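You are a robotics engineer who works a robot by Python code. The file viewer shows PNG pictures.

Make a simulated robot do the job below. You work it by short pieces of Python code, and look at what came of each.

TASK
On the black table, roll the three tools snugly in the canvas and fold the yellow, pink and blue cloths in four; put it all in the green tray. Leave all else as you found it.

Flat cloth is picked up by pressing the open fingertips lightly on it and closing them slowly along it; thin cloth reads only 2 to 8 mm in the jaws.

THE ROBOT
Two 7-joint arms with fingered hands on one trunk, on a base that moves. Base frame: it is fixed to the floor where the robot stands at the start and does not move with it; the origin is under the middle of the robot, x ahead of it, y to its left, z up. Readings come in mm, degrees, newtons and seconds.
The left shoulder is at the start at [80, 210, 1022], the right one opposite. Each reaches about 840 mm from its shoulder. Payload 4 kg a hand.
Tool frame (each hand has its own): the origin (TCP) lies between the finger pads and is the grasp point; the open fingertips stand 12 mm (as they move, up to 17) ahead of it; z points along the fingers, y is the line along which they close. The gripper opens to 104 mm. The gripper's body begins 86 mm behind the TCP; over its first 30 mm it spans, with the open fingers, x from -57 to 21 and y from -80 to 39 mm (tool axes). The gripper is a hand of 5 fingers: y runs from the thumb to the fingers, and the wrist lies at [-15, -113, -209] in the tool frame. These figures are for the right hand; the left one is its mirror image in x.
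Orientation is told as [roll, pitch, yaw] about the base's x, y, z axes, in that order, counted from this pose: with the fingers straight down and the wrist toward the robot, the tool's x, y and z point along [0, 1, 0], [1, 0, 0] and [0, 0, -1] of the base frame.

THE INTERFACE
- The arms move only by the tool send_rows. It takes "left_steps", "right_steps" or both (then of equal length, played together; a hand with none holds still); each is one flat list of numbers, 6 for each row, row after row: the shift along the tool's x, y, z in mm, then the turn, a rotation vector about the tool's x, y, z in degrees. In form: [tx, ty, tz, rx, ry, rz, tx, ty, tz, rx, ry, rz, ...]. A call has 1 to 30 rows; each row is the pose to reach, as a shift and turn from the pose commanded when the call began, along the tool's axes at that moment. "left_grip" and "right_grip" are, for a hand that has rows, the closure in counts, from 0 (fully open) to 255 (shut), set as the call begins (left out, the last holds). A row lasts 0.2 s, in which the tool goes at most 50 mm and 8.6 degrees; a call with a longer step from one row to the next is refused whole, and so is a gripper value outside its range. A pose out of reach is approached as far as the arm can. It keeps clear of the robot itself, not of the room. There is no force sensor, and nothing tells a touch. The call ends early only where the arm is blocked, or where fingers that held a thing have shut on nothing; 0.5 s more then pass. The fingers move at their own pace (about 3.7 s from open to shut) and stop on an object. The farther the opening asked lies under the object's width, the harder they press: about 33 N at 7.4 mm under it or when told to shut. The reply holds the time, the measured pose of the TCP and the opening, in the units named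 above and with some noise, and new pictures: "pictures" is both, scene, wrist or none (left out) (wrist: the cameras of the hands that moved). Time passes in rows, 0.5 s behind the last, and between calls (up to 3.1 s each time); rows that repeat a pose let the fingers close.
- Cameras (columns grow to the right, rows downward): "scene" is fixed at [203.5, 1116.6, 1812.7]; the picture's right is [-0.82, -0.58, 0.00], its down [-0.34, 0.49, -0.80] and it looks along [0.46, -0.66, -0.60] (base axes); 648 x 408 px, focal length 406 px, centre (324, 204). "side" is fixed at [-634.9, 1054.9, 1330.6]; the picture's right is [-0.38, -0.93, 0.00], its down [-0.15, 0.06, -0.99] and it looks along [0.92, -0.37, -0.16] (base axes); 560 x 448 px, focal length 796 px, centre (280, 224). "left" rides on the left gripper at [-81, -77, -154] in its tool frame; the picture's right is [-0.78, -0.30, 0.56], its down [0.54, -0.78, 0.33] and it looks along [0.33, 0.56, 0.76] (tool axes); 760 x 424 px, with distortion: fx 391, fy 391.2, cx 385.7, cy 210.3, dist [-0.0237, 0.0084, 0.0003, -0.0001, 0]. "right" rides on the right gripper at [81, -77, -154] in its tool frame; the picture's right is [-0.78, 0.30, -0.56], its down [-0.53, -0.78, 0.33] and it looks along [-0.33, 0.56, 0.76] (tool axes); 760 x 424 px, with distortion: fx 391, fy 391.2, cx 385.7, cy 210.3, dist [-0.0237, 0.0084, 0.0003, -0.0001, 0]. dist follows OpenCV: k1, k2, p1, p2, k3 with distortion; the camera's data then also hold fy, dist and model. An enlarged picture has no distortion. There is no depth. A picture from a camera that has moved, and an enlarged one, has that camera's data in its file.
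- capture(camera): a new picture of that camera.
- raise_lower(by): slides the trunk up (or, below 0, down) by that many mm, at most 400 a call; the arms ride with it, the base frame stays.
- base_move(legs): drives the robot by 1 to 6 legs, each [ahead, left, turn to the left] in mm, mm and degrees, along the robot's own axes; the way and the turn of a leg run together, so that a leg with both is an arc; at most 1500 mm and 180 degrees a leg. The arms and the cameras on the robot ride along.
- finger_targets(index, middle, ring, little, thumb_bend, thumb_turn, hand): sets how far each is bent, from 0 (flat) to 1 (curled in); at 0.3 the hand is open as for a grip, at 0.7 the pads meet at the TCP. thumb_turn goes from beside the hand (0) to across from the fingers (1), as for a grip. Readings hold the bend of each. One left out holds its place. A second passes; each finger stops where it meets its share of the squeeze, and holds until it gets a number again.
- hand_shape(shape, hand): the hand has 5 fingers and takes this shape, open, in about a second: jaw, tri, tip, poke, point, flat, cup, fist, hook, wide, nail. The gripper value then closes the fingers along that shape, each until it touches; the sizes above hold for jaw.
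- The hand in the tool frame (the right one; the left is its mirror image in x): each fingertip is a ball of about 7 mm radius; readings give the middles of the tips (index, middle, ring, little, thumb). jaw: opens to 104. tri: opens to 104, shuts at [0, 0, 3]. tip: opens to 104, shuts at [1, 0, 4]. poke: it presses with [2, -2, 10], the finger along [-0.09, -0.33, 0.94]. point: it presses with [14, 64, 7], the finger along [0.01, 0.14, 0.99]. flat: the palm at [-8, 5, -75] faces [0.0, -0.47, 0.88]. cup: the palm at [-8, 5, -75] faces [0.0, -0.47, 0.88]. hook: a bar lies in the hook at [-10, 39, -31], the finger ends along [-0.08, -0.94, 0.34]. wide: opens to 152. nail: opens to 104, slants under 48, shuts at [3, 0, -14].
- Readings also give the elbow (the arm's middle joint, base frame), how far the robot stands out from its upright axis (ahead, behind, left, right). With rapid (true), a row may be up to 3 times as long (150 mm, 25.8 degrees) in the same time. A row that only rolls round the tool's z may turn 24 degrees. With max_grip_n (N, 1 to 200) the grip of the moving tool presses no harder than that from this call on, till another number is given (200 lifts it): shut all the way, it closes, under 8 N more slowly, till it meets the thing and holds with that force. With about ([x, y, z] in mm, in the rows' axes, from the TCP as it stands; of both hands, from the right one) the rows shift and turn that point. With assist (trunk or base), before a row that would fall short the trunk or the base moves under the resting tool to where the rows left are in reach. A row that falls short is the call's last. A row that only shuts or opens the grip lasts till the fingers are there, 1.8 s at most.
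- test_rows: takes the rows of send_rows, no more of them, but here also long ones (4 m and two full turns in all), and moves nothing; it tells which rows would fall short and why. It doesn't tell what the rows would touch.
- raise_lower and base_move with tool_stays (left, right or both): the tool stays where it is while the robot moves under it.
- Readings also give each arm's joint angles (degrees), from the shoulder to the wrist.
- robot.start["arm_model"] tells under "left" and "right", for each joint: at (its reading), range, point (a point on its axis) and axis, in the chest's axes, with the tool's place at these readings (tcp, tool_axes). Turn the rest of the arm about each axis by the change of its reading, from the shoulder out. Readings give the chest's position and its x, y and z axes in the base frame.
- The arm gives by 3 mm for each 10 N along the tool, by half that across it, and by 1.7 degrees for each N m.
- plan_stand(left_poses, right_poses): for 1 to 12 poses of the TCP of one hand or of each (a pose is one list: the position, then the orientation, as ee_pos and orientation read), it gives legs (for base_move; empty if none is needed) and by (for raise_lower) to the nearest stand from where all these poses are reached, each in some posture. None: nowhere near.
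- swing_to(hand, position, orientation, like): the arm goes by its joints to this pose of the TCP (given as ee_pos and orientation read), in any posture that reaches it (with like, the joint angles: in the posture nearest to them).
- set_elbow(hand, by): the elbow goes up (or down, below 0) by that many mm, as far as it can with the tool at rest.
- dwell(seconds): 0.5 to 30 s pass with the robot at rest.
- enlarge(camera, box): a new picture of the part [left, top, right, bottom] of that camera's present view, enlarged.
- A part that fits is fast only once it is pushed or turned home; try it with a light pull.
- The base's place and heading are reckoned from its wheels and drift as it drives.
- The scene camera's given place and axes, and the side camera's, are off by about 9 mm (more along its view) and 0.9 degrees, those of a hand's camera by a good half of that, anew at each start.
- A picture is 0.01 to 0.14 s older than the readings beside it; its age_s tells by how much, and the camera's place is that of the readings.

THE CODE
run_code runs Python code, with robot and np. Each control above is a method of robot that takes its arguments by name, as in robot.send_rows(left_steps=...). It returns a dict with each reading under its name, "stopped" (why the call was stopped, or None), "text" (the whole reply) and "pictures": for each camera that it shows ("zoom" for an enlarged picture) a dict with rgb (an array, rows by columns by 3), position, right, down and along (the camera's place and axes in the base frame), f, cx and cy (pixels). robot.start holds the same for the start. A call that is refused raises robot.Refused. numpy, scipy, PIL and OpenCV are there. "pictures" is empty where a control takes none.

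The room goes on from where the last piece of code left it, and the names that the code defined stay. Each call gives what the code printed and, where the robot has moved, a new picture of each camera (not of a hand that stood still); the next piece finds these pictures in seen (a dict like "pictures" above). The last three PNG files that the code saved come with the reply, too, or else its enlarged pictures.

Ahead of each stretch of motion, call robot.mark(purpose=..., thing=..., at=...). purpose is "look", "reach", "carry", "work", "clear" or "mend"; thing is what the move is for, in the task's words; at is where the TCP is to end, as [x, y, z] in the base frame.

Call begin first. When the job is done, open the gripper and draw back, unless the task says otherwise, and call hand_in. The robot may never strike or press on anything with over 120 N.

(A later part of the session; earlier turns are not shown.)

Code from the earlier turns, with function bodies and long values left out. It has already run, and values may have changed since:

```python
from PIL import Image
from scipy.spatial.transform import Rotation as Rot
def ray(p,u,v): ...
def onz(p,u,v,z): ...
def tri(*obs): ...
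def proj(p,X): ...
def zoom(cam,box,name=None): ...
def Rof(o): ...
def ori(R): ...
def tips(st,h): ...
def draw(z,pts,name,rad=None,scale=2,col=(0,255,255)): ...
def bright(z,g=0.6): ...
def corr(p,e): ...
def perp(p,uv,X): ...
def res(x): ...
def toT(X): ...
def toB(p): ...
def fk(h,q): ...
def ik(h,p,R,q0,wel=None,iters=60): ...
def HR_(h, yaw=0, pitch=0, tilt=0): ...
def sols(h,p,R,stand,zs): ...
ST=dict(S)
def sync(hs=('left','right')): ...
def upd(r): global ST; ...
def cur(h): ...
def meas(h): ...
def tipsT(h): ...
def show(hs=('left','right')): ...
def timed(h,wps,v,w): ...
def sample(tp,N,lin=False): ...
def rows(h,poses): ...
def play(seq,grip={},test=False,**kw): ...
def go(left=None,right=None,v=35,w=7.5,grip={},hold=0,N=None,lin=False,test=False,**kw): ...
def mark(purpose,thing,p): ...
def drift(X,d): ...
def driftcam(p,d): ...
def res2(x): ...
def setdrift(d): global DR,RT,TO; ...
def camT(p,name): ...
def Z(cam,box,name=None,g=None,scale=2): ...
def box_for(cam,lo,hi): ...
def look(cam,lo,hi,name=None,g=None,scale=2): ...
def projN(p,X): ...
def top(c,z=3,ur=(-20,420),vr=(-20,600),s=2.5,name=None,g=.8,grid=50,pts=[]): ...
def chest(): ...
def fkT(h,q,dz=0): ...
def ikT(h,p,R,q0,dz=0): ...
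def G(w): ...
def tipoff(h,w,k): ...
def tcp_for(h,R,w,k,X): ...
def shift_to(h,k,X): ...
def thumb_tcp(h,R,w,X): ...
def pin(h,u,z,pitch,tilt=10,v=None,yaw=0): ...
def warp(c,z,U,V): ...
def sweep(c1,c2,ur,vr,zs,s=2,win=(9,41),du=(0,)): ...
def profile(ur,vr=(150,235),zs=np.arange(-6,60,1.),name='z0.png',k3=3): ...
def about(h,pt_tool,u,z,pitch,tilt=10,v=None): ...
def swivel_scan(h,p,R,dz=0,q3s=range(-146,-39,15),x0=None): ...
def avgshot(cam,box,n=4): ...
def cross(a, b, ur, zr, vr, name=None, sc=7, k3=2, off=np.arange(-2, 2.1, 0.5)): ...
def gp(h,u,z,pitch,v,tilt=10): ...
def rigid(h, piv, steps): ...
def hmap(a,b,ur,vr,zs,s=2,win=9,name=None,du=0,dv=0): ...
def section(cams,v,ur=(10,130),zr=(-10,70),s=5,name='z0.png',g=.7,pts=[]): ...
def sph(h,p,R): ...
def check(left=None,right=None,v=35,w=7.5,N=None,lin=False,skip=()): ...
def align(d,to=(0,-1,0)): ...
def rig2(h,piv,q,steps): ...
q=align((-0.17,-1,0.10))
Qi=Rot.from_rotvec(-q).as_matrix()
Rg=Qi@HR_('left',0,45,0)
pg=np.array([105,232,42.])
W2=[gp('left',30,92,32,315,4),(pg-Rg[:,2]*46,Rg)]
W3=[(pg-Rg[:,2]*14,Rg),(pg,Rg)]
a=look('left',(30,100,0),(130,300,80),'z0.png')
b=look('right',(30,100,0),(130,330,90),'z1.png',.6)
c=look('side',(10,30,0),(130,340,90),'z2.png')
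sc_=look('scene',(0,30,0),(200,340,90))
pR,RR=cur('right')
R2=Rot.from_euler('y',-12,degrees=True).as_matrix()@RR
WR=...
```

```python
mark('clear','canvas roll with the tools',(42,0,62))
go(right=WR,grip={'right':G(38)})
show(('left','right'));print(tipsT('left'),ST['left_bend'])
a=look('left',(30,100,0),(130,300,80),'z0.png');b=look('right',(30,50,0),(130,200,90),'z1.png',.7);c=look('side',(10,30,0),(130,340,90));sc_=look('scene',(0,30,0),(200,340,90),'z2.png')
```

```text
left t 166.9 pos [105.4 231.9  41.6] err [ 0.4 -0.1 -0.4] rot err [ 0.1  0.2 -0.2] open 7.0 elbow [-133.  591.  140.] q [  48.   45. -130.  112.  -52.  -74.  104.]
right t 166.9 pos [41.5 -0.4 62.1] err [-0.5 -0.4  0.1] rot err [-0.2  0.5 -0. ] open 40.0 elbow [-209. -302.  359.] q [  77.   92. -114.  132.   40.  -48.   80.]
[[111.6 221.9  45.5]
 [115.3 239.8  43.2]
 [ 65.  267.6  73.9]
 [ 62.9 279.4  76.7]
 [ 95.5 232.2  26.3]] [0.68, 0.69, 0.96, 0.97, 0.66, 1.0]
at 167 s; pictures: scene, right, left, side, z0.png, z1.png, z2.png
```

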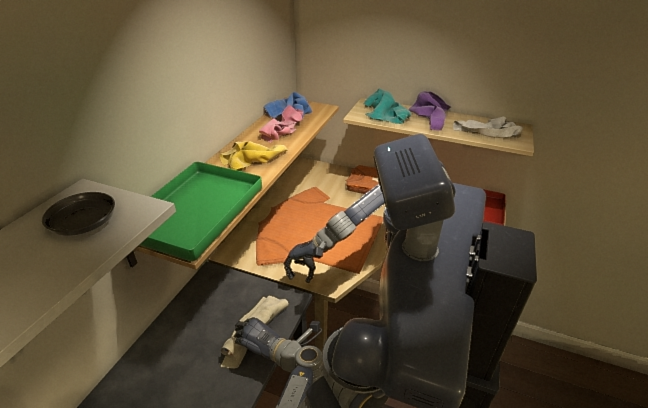

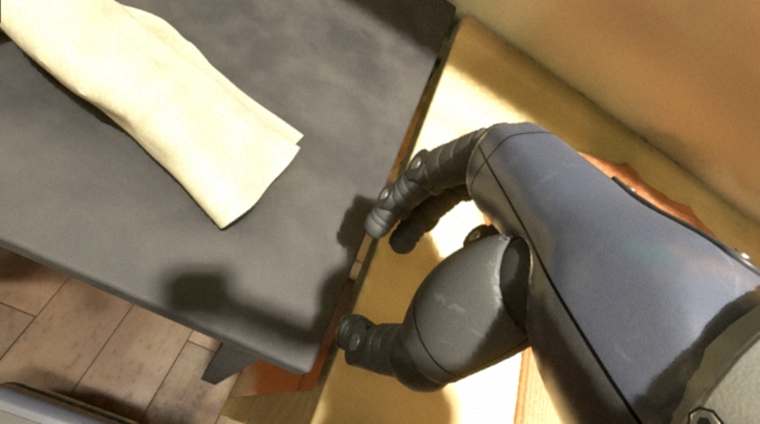

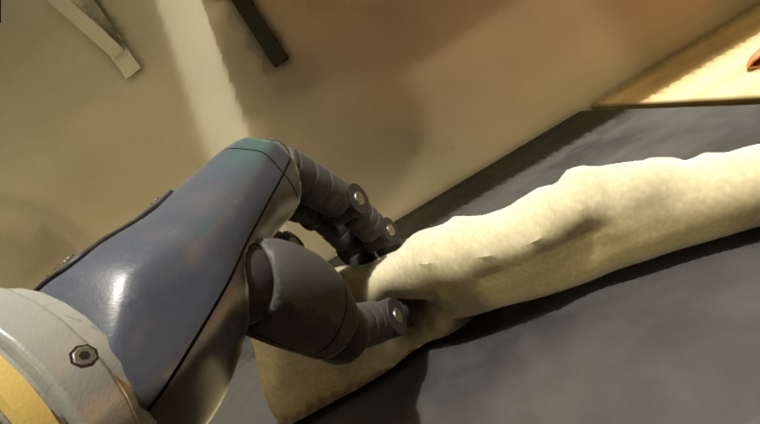

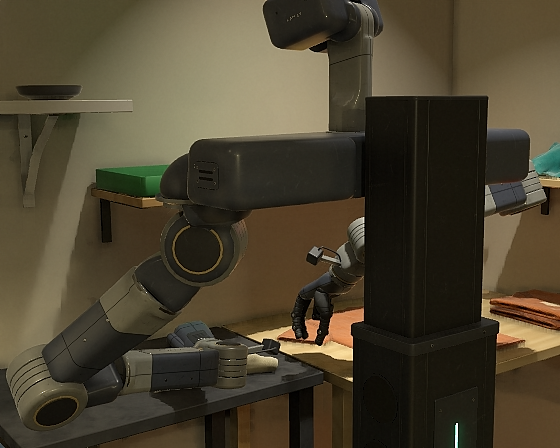

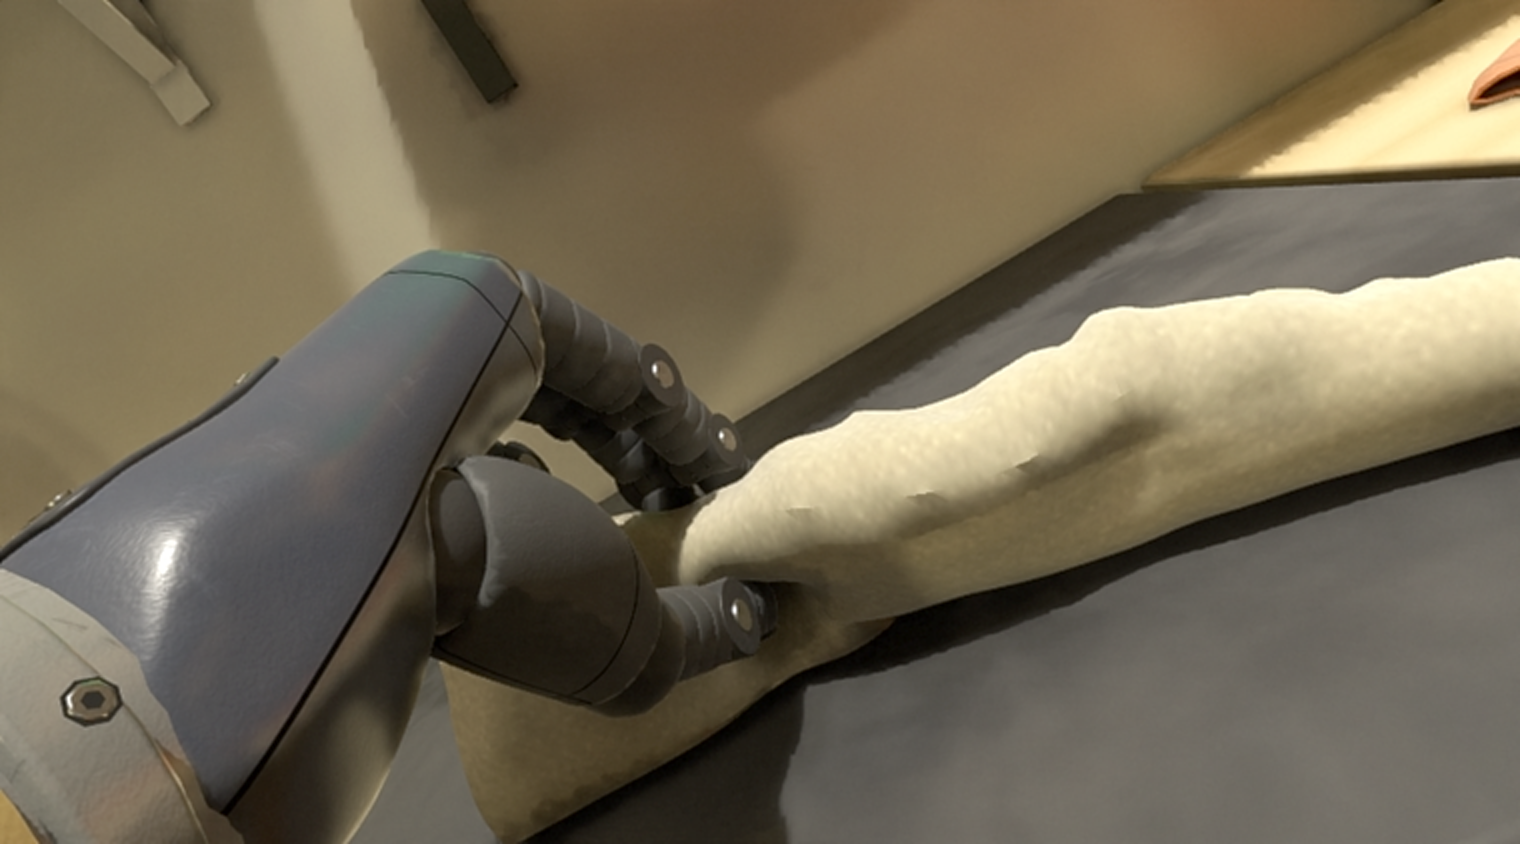

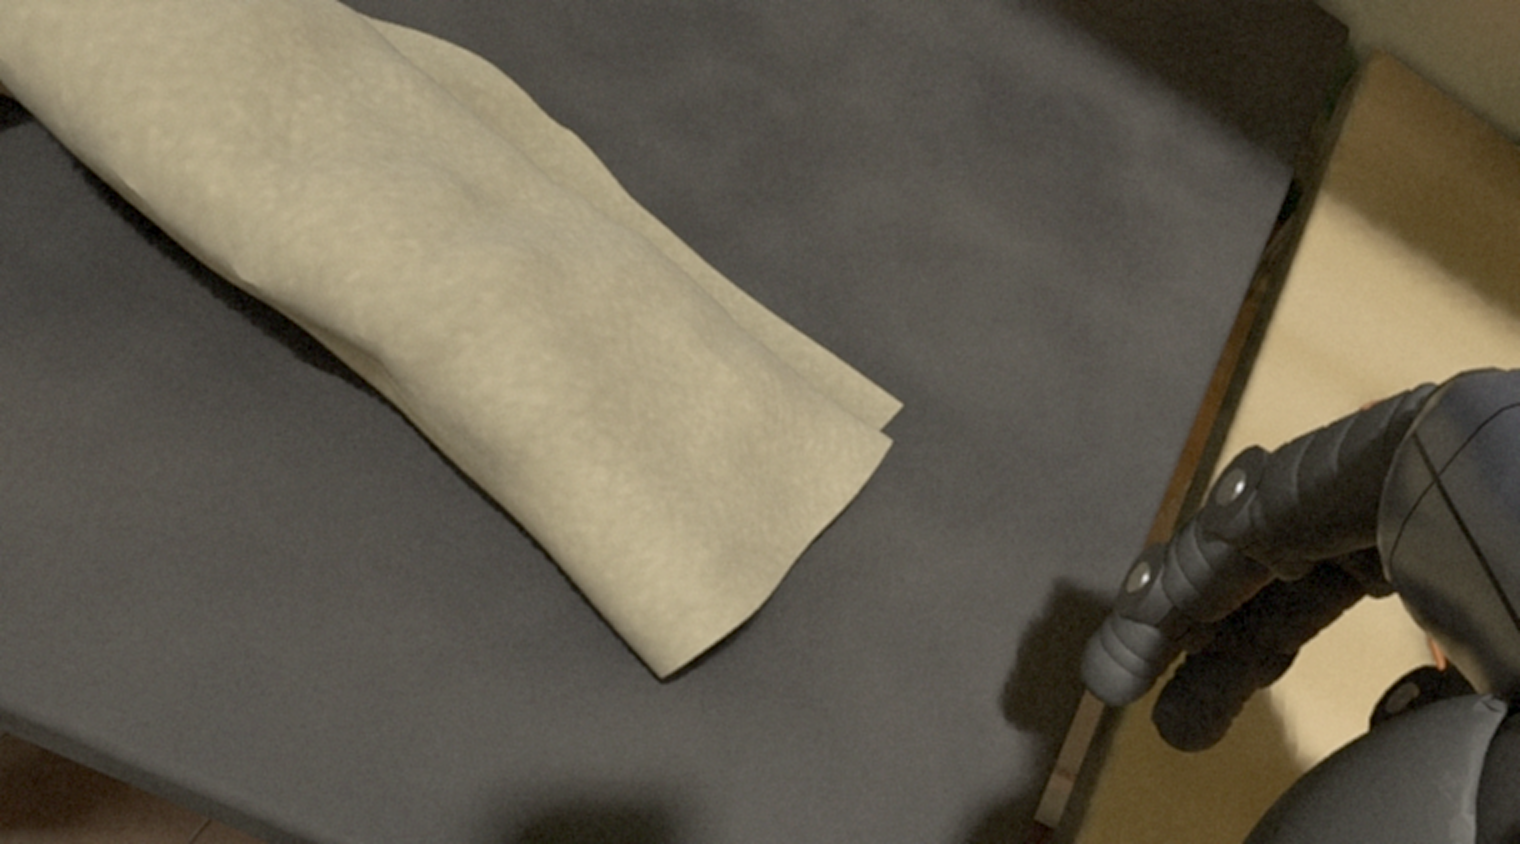

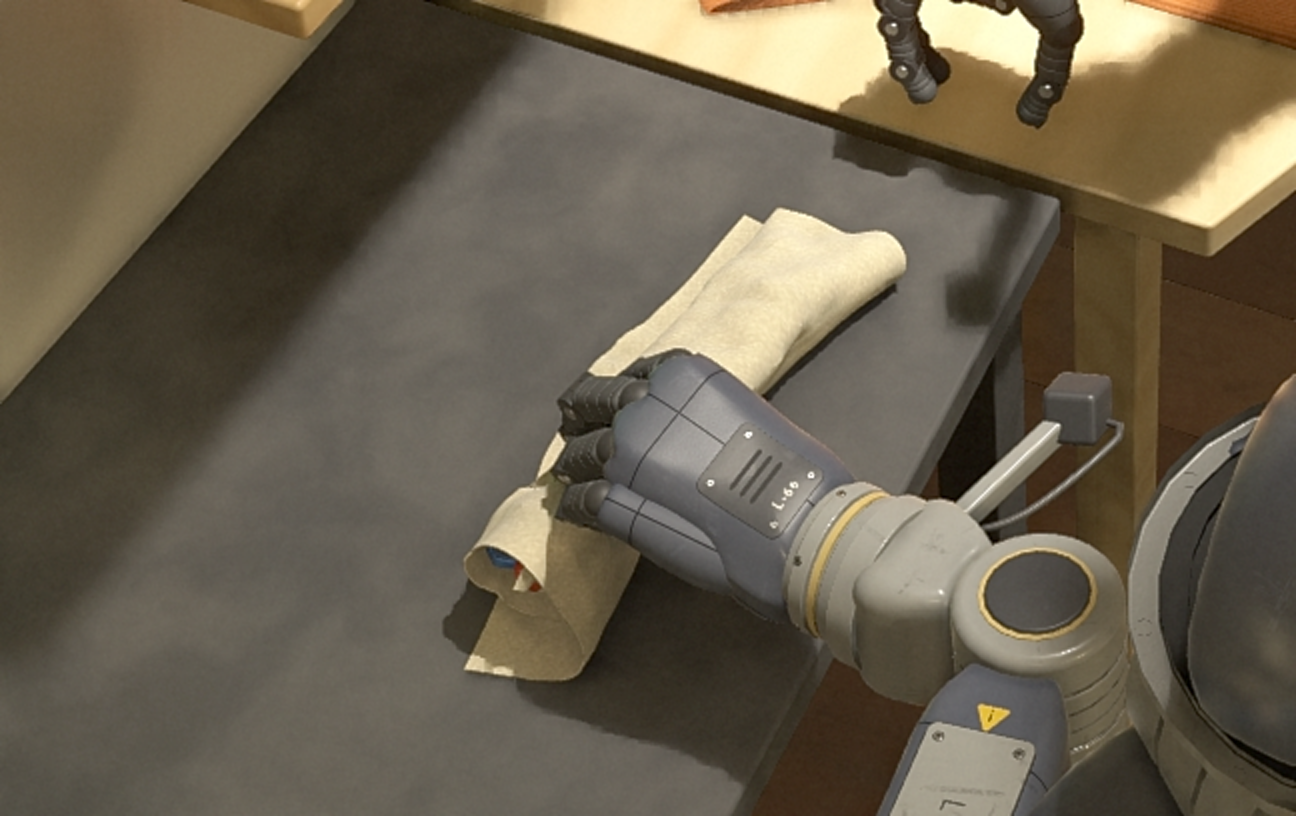

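```python
e=look('scene',(70,280,0),(140,335,80),'z1.png',.55)
section([a,b,sc_,c],120,ur=(20,150),zr=(-10,100),s=4,name='z0.png')
section([a,b,sc_,c],190,ur=(20,150),zr=(-10,100),s=4,name='z2.png')
```

```text
at 167 s; pictures: z1.png, z0.png, z2.png
```

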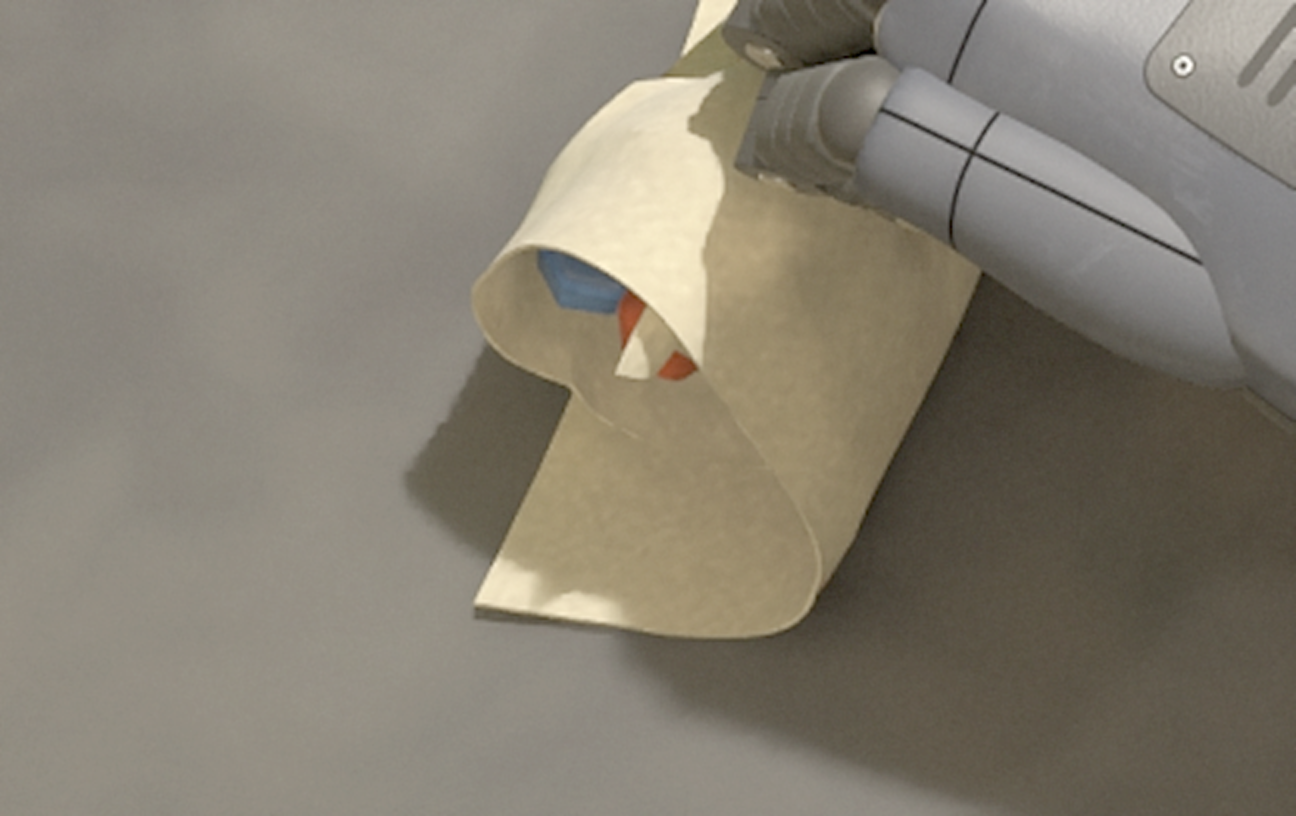

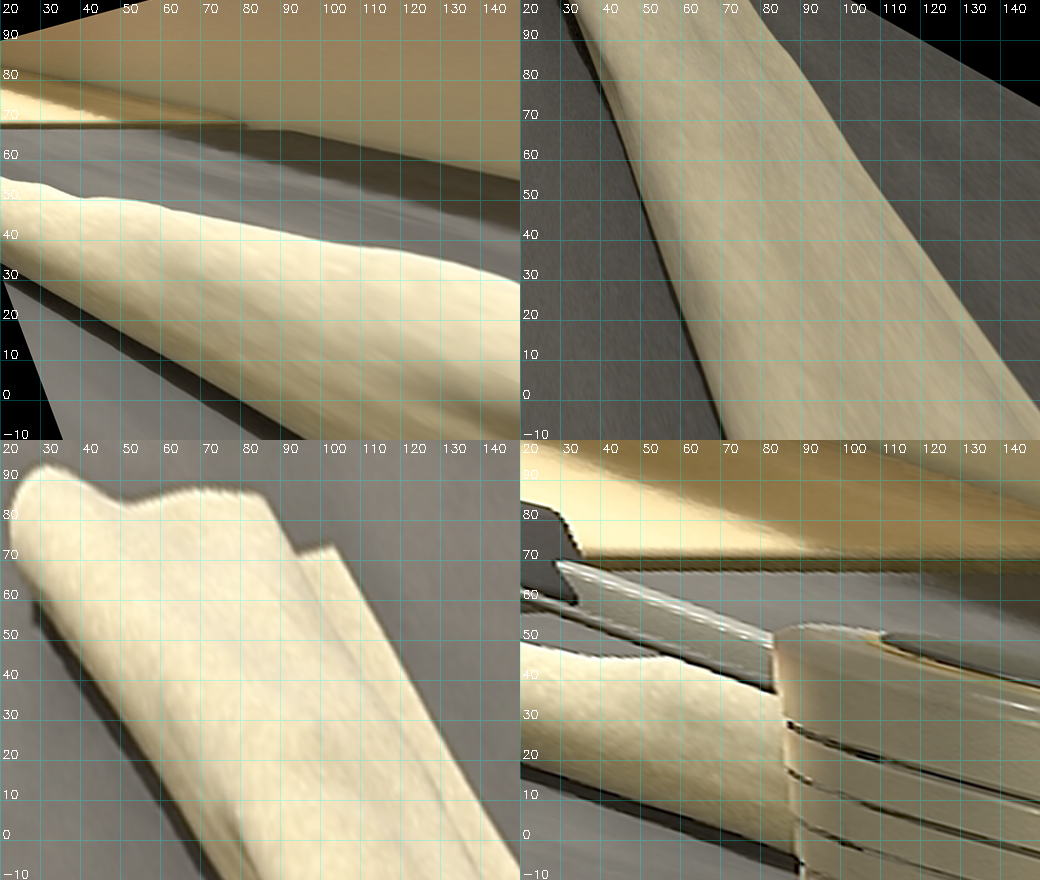

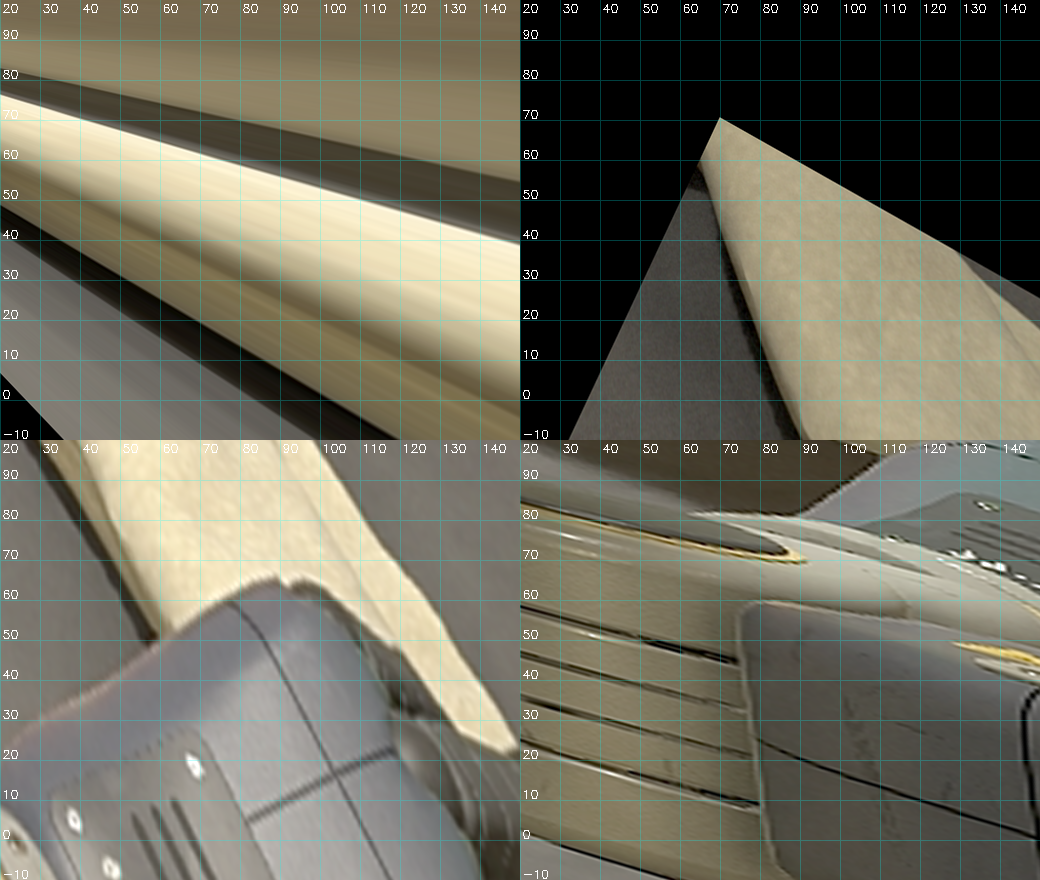

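```python
WL=[(np.array([104,232,36.]),HR_('left',8,20,3)),(np.array([103,232,29.]),HR_('left',6,-8,1)),(np.array([102,232,25.]),HR_('left',5,-32,0))]
check(left=WL);go(left=WL,test=True)
mark('work','canvas roll with the tools',(102,232,25))
go(left=WL,w=7)
show(('left',));print(tipsT('left'),ST['left_bend'])
a=look('left',(30,100,0),(130,300,80),'z0.png');b=look('right',(30,50,0),(130,200,90));c=look('side',(10,30,0),(130,340,90),'z1.png');sc_=look('scene',(0,30,0),(200,340,90),'z2.png')
```

```text
rows 11 {'l shelf': (31, 10, 3), 'l table': (12, 10, 12)}
every row is in reach
left fingertips at the last pose, as now bent (base frame): [[770.0, 648.0, 817.0], [767.0, 666.0, 817.0], [784.0, 685.0, 877.0], [785.0, 696.0, 882.0], [747.0, 654.0, 831.0]]
left t 169.7 pos [103.8 230.8  27.4] err [ 1.8 -1.2  2.4] rot err [ 0.   0.3 -0.1] open 6.4 elbow [-21. 502. 193.] q [ 15.  62. -72.  82.  54. -99.  52.]
[[105.9 222.6  22.1]
 [107.8 239.5  21. ]
 [130.1 253.6  79.8]
 [134.  264.3  84.5]
 [ 86.  232.9  33.5]] [0.7, 0.7, 0.96, 0.97, 0.64, 1.0]
at 170 s; pictures: scene, left, side, z0.png, z1.png, z2.png
```

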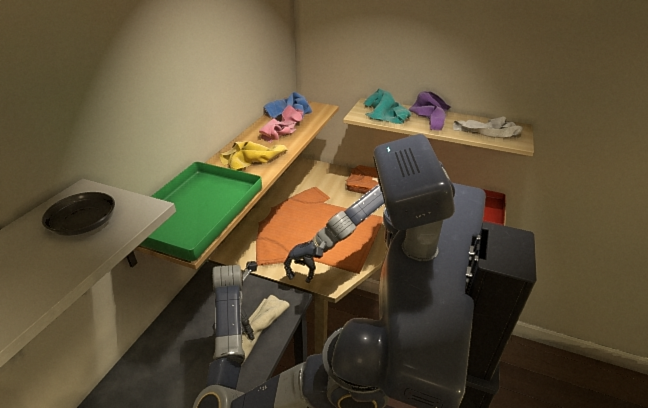

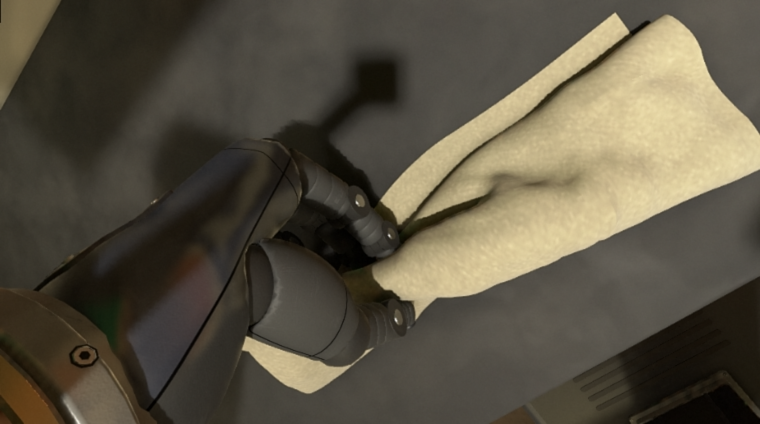

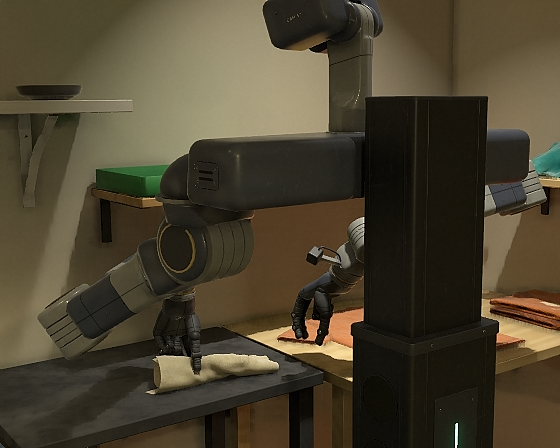

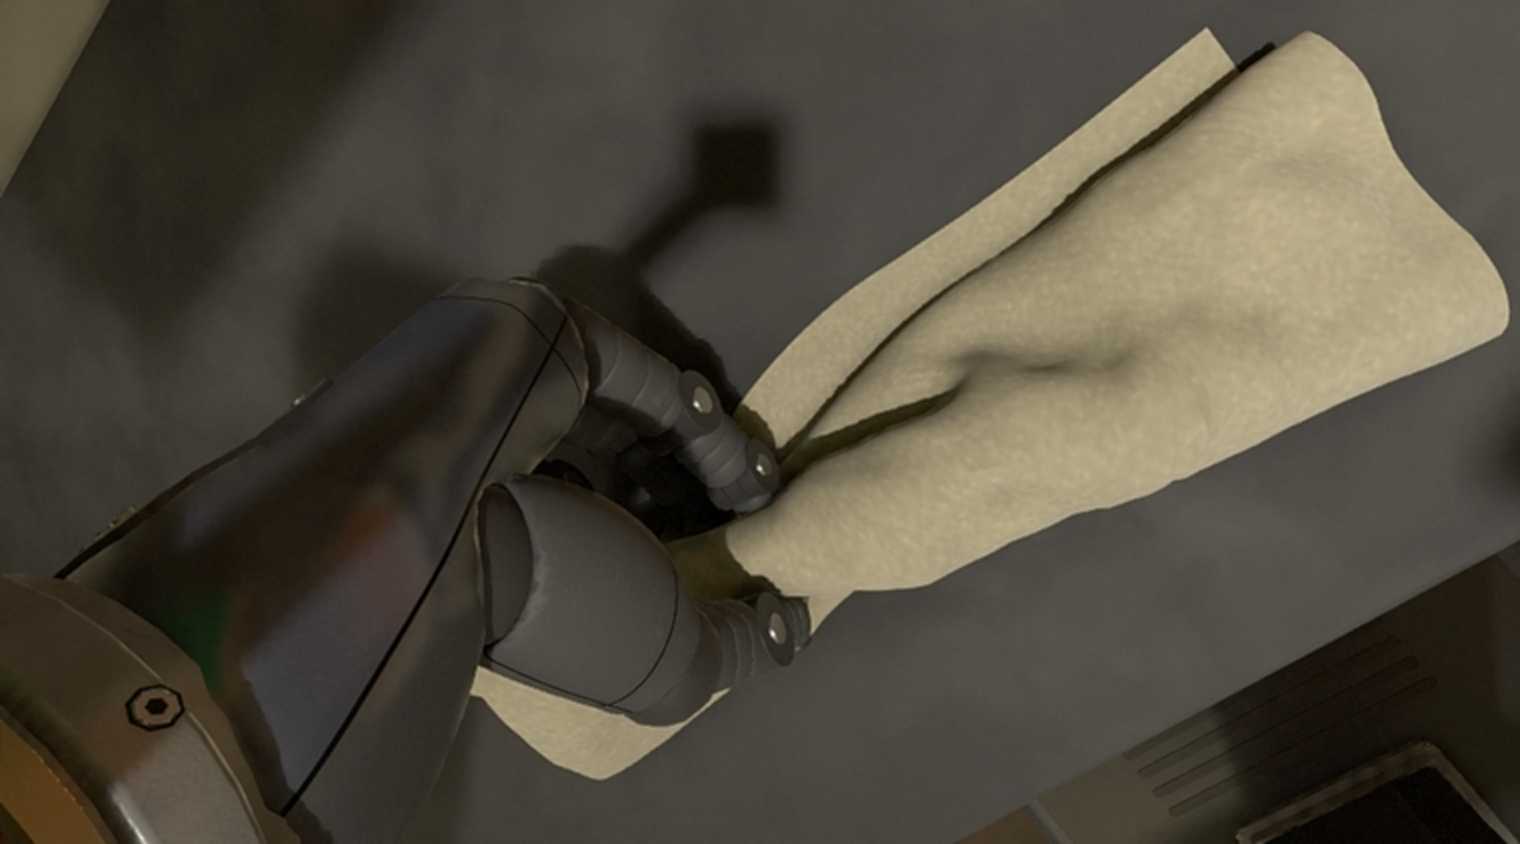

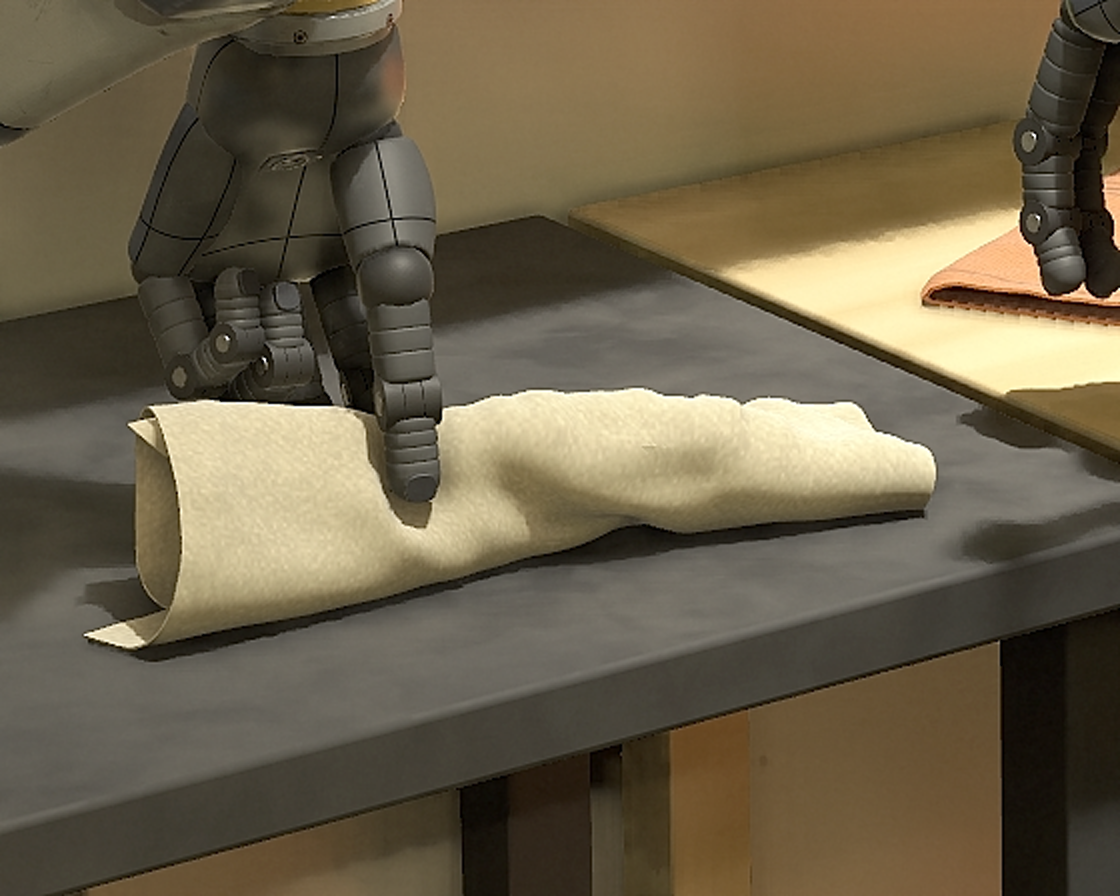

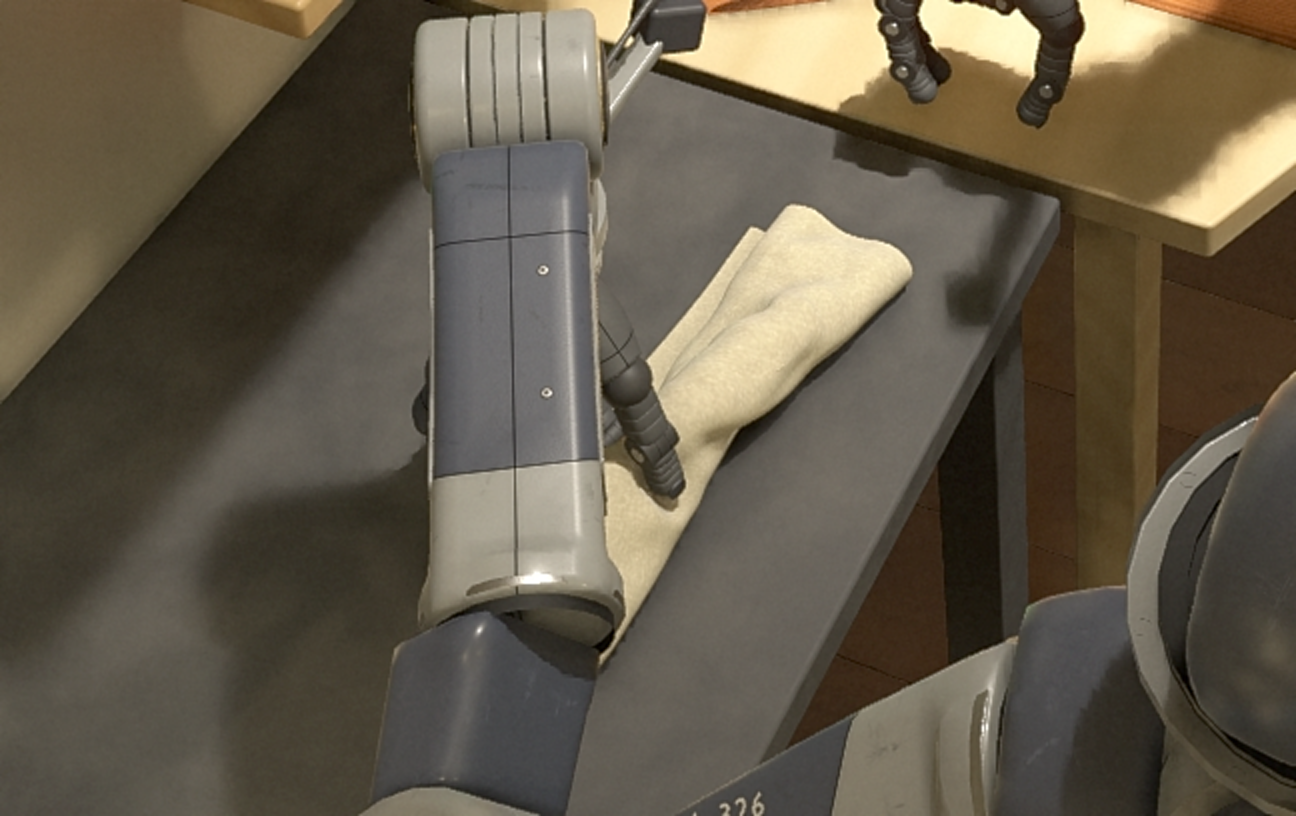

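```python
pL,RL=cur('left')
mark('clear','canvas roll with the tools',(55,300,95))
WL=[(pL+[1,0,5],RL,1.5),(pL+[2,0,13],RL,3),(np.array([96,238,68.]),HR_('left',4,-12,3),18),gp('left',55,95,10,300,10)]
check(left=WL)
go(left=WL,grip={'left':G(62)})
show(('left',))
a=look('left',(30,60,0),(150,340,60),'z0.png');b=look('right',(30,50,0),(130,200,90));c=look('side',(10,30,0),(130,340,70),'z1.png');sc_=look('scene',(0,30,0),(200,340,60),'z2.png')
```

```text
rows 12 {'l shelf': (20, 5, 3), 'l tray': (36, 5, 3), 'l table': (13, 0, 12)}
left t 174.6 pos [ 55.6 301.1  94.4] err [ 0.6  1.1 -0.6] rot err [-0.  -0.1 -0.1] open 61.8 elbow [-156.  623.  158.] q [ 57.  52. -98. 134.  14. -85.  70.]
at 175 s; pictures: scene, left, side, z0.png, z1.png, z2.png
```

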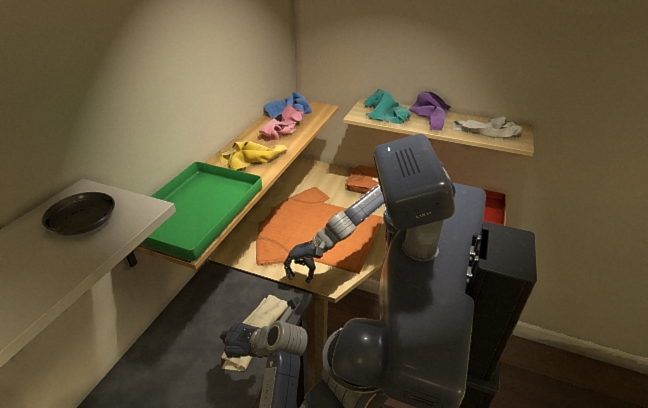

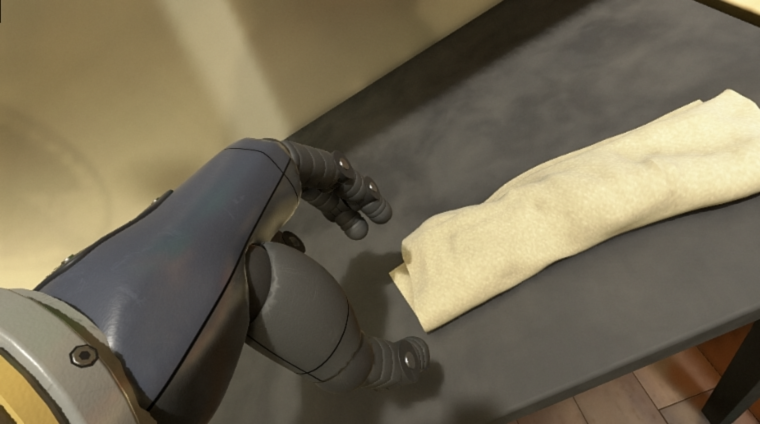

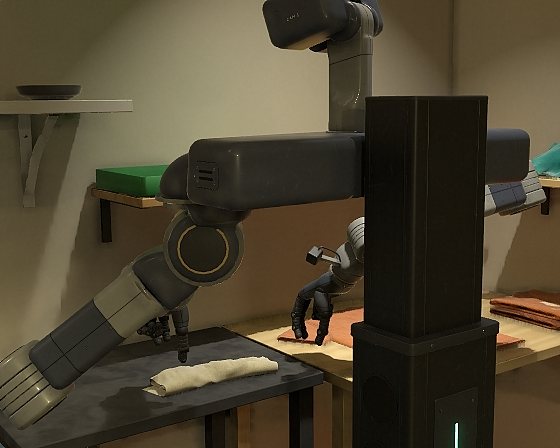

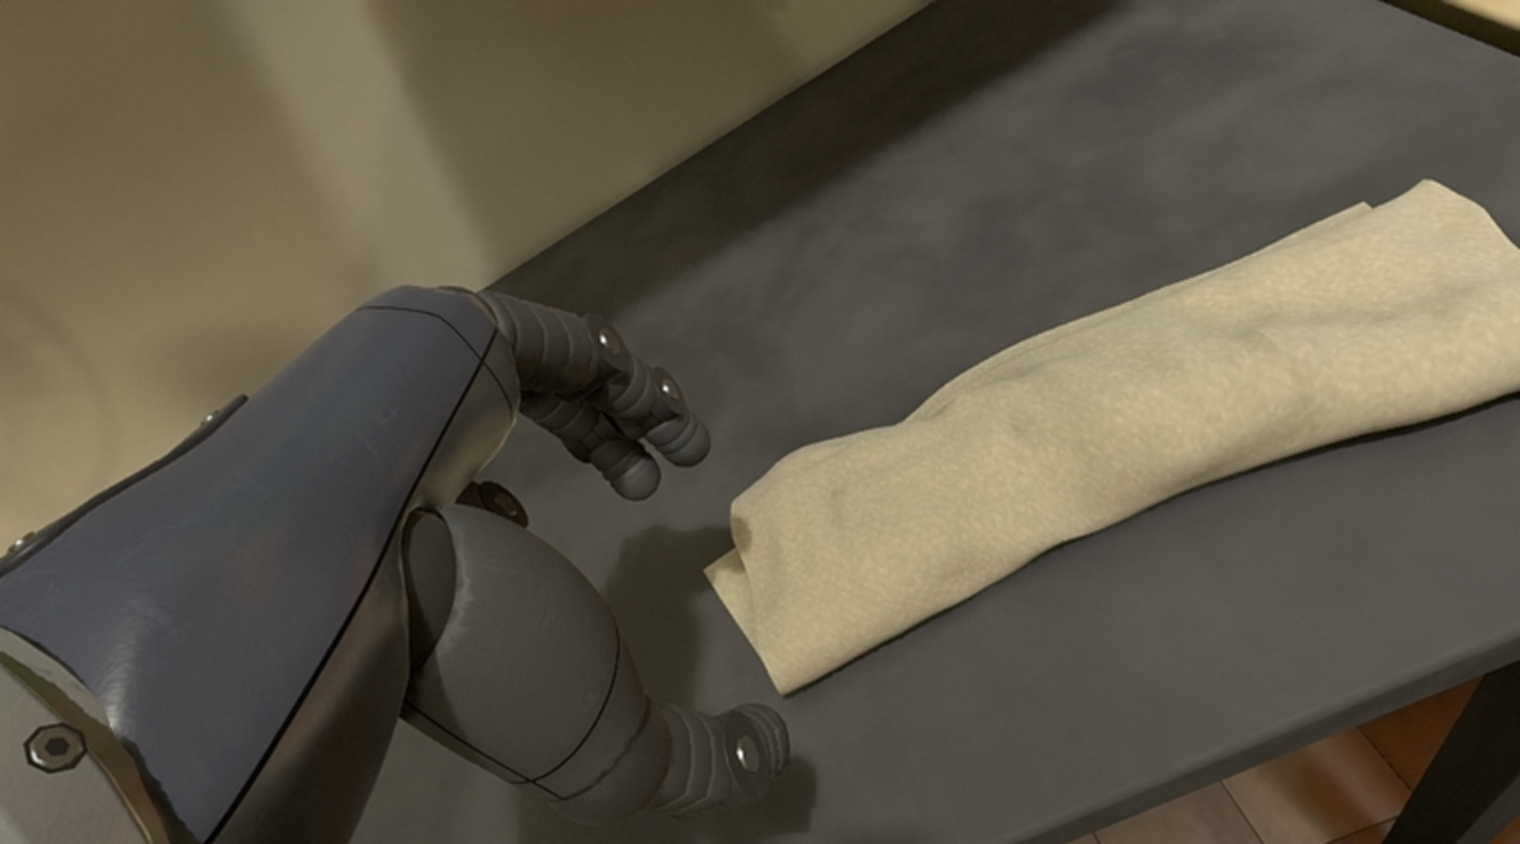

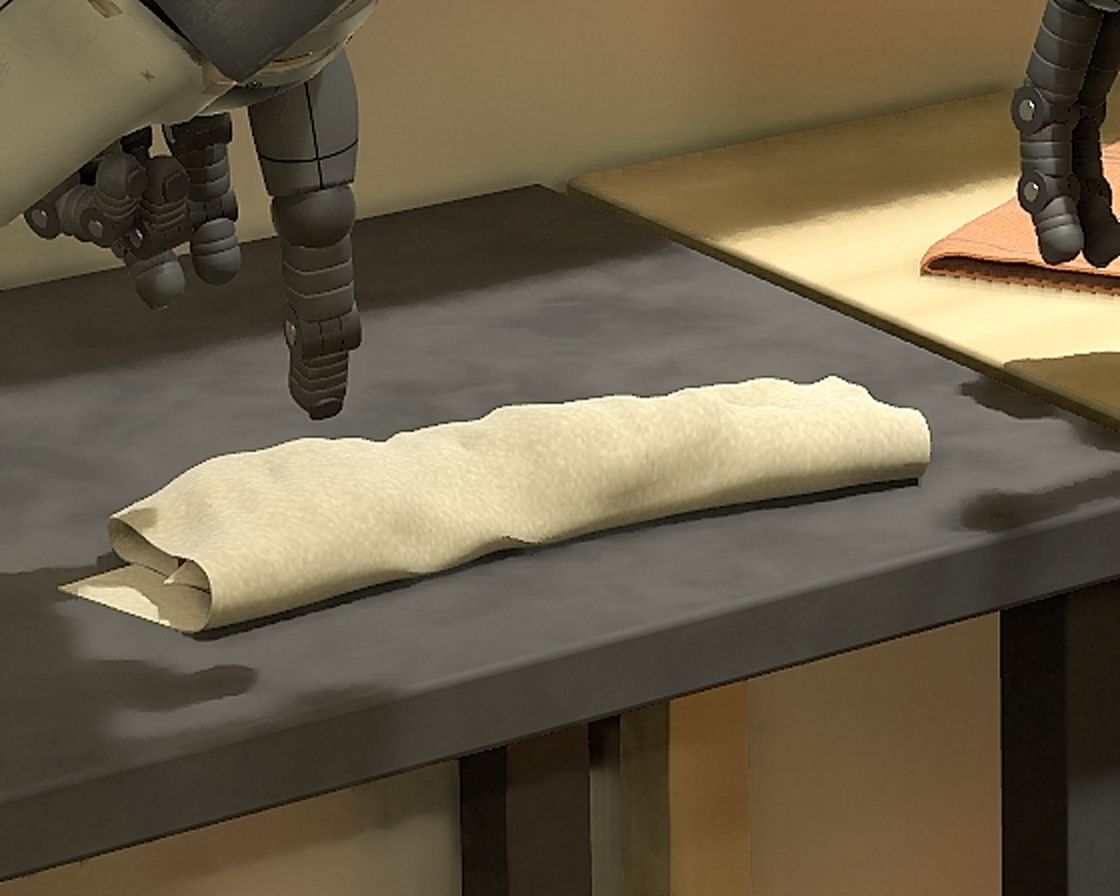

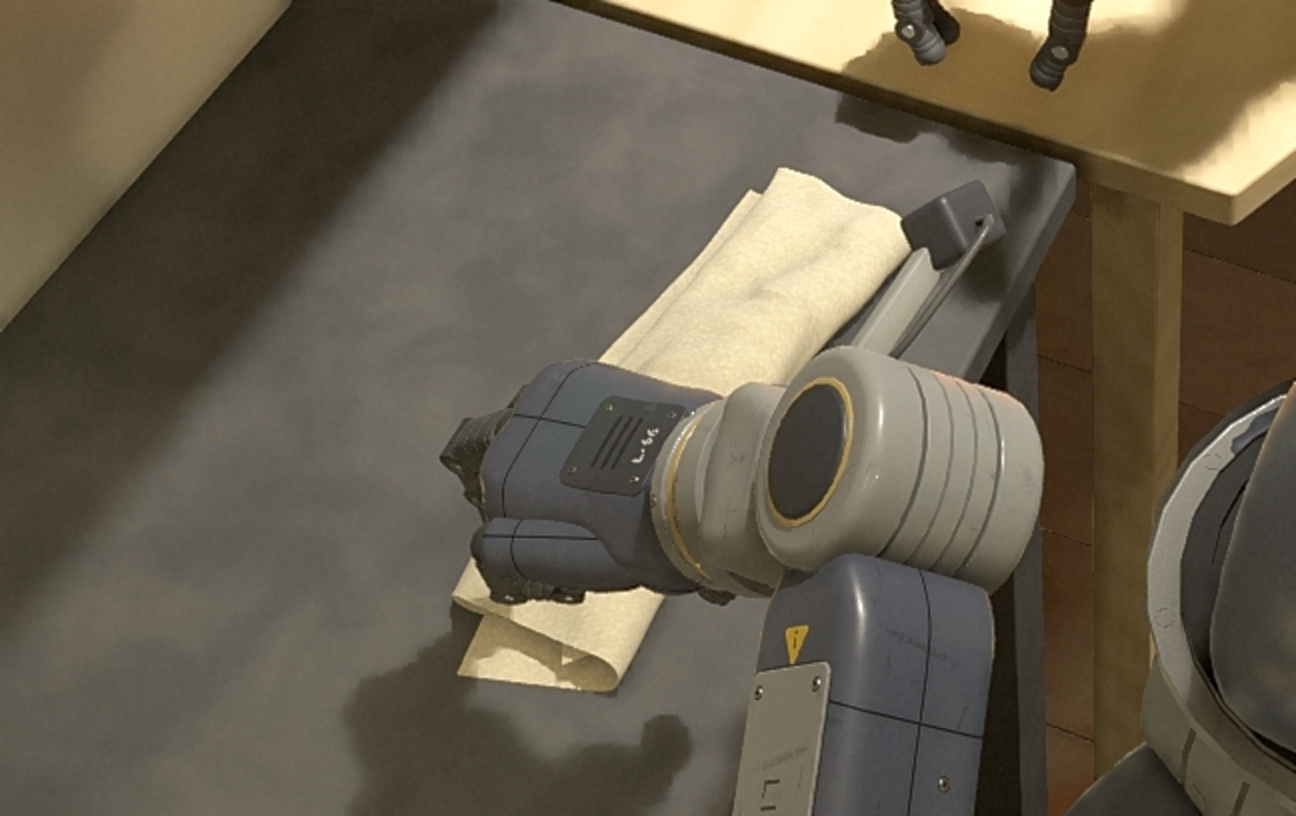

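```python
e=look('side',(70,300,0),(140,335,35),'z1.png',.5)
e2=look('scene',(70,300,0),(140,335,35),'z2.png',.6)
t1=top(a,12,(20,170),(40,350),s=3.5,grid=20);t2=top(sc_,12,(20,170),(40,350),s=3.5,grid=20)
Image.fromarray(np.vstack([t1,t2])).save('z0.png')
```

```text
at 175 s; pictures: z1.png, z2.png, z0.png
```

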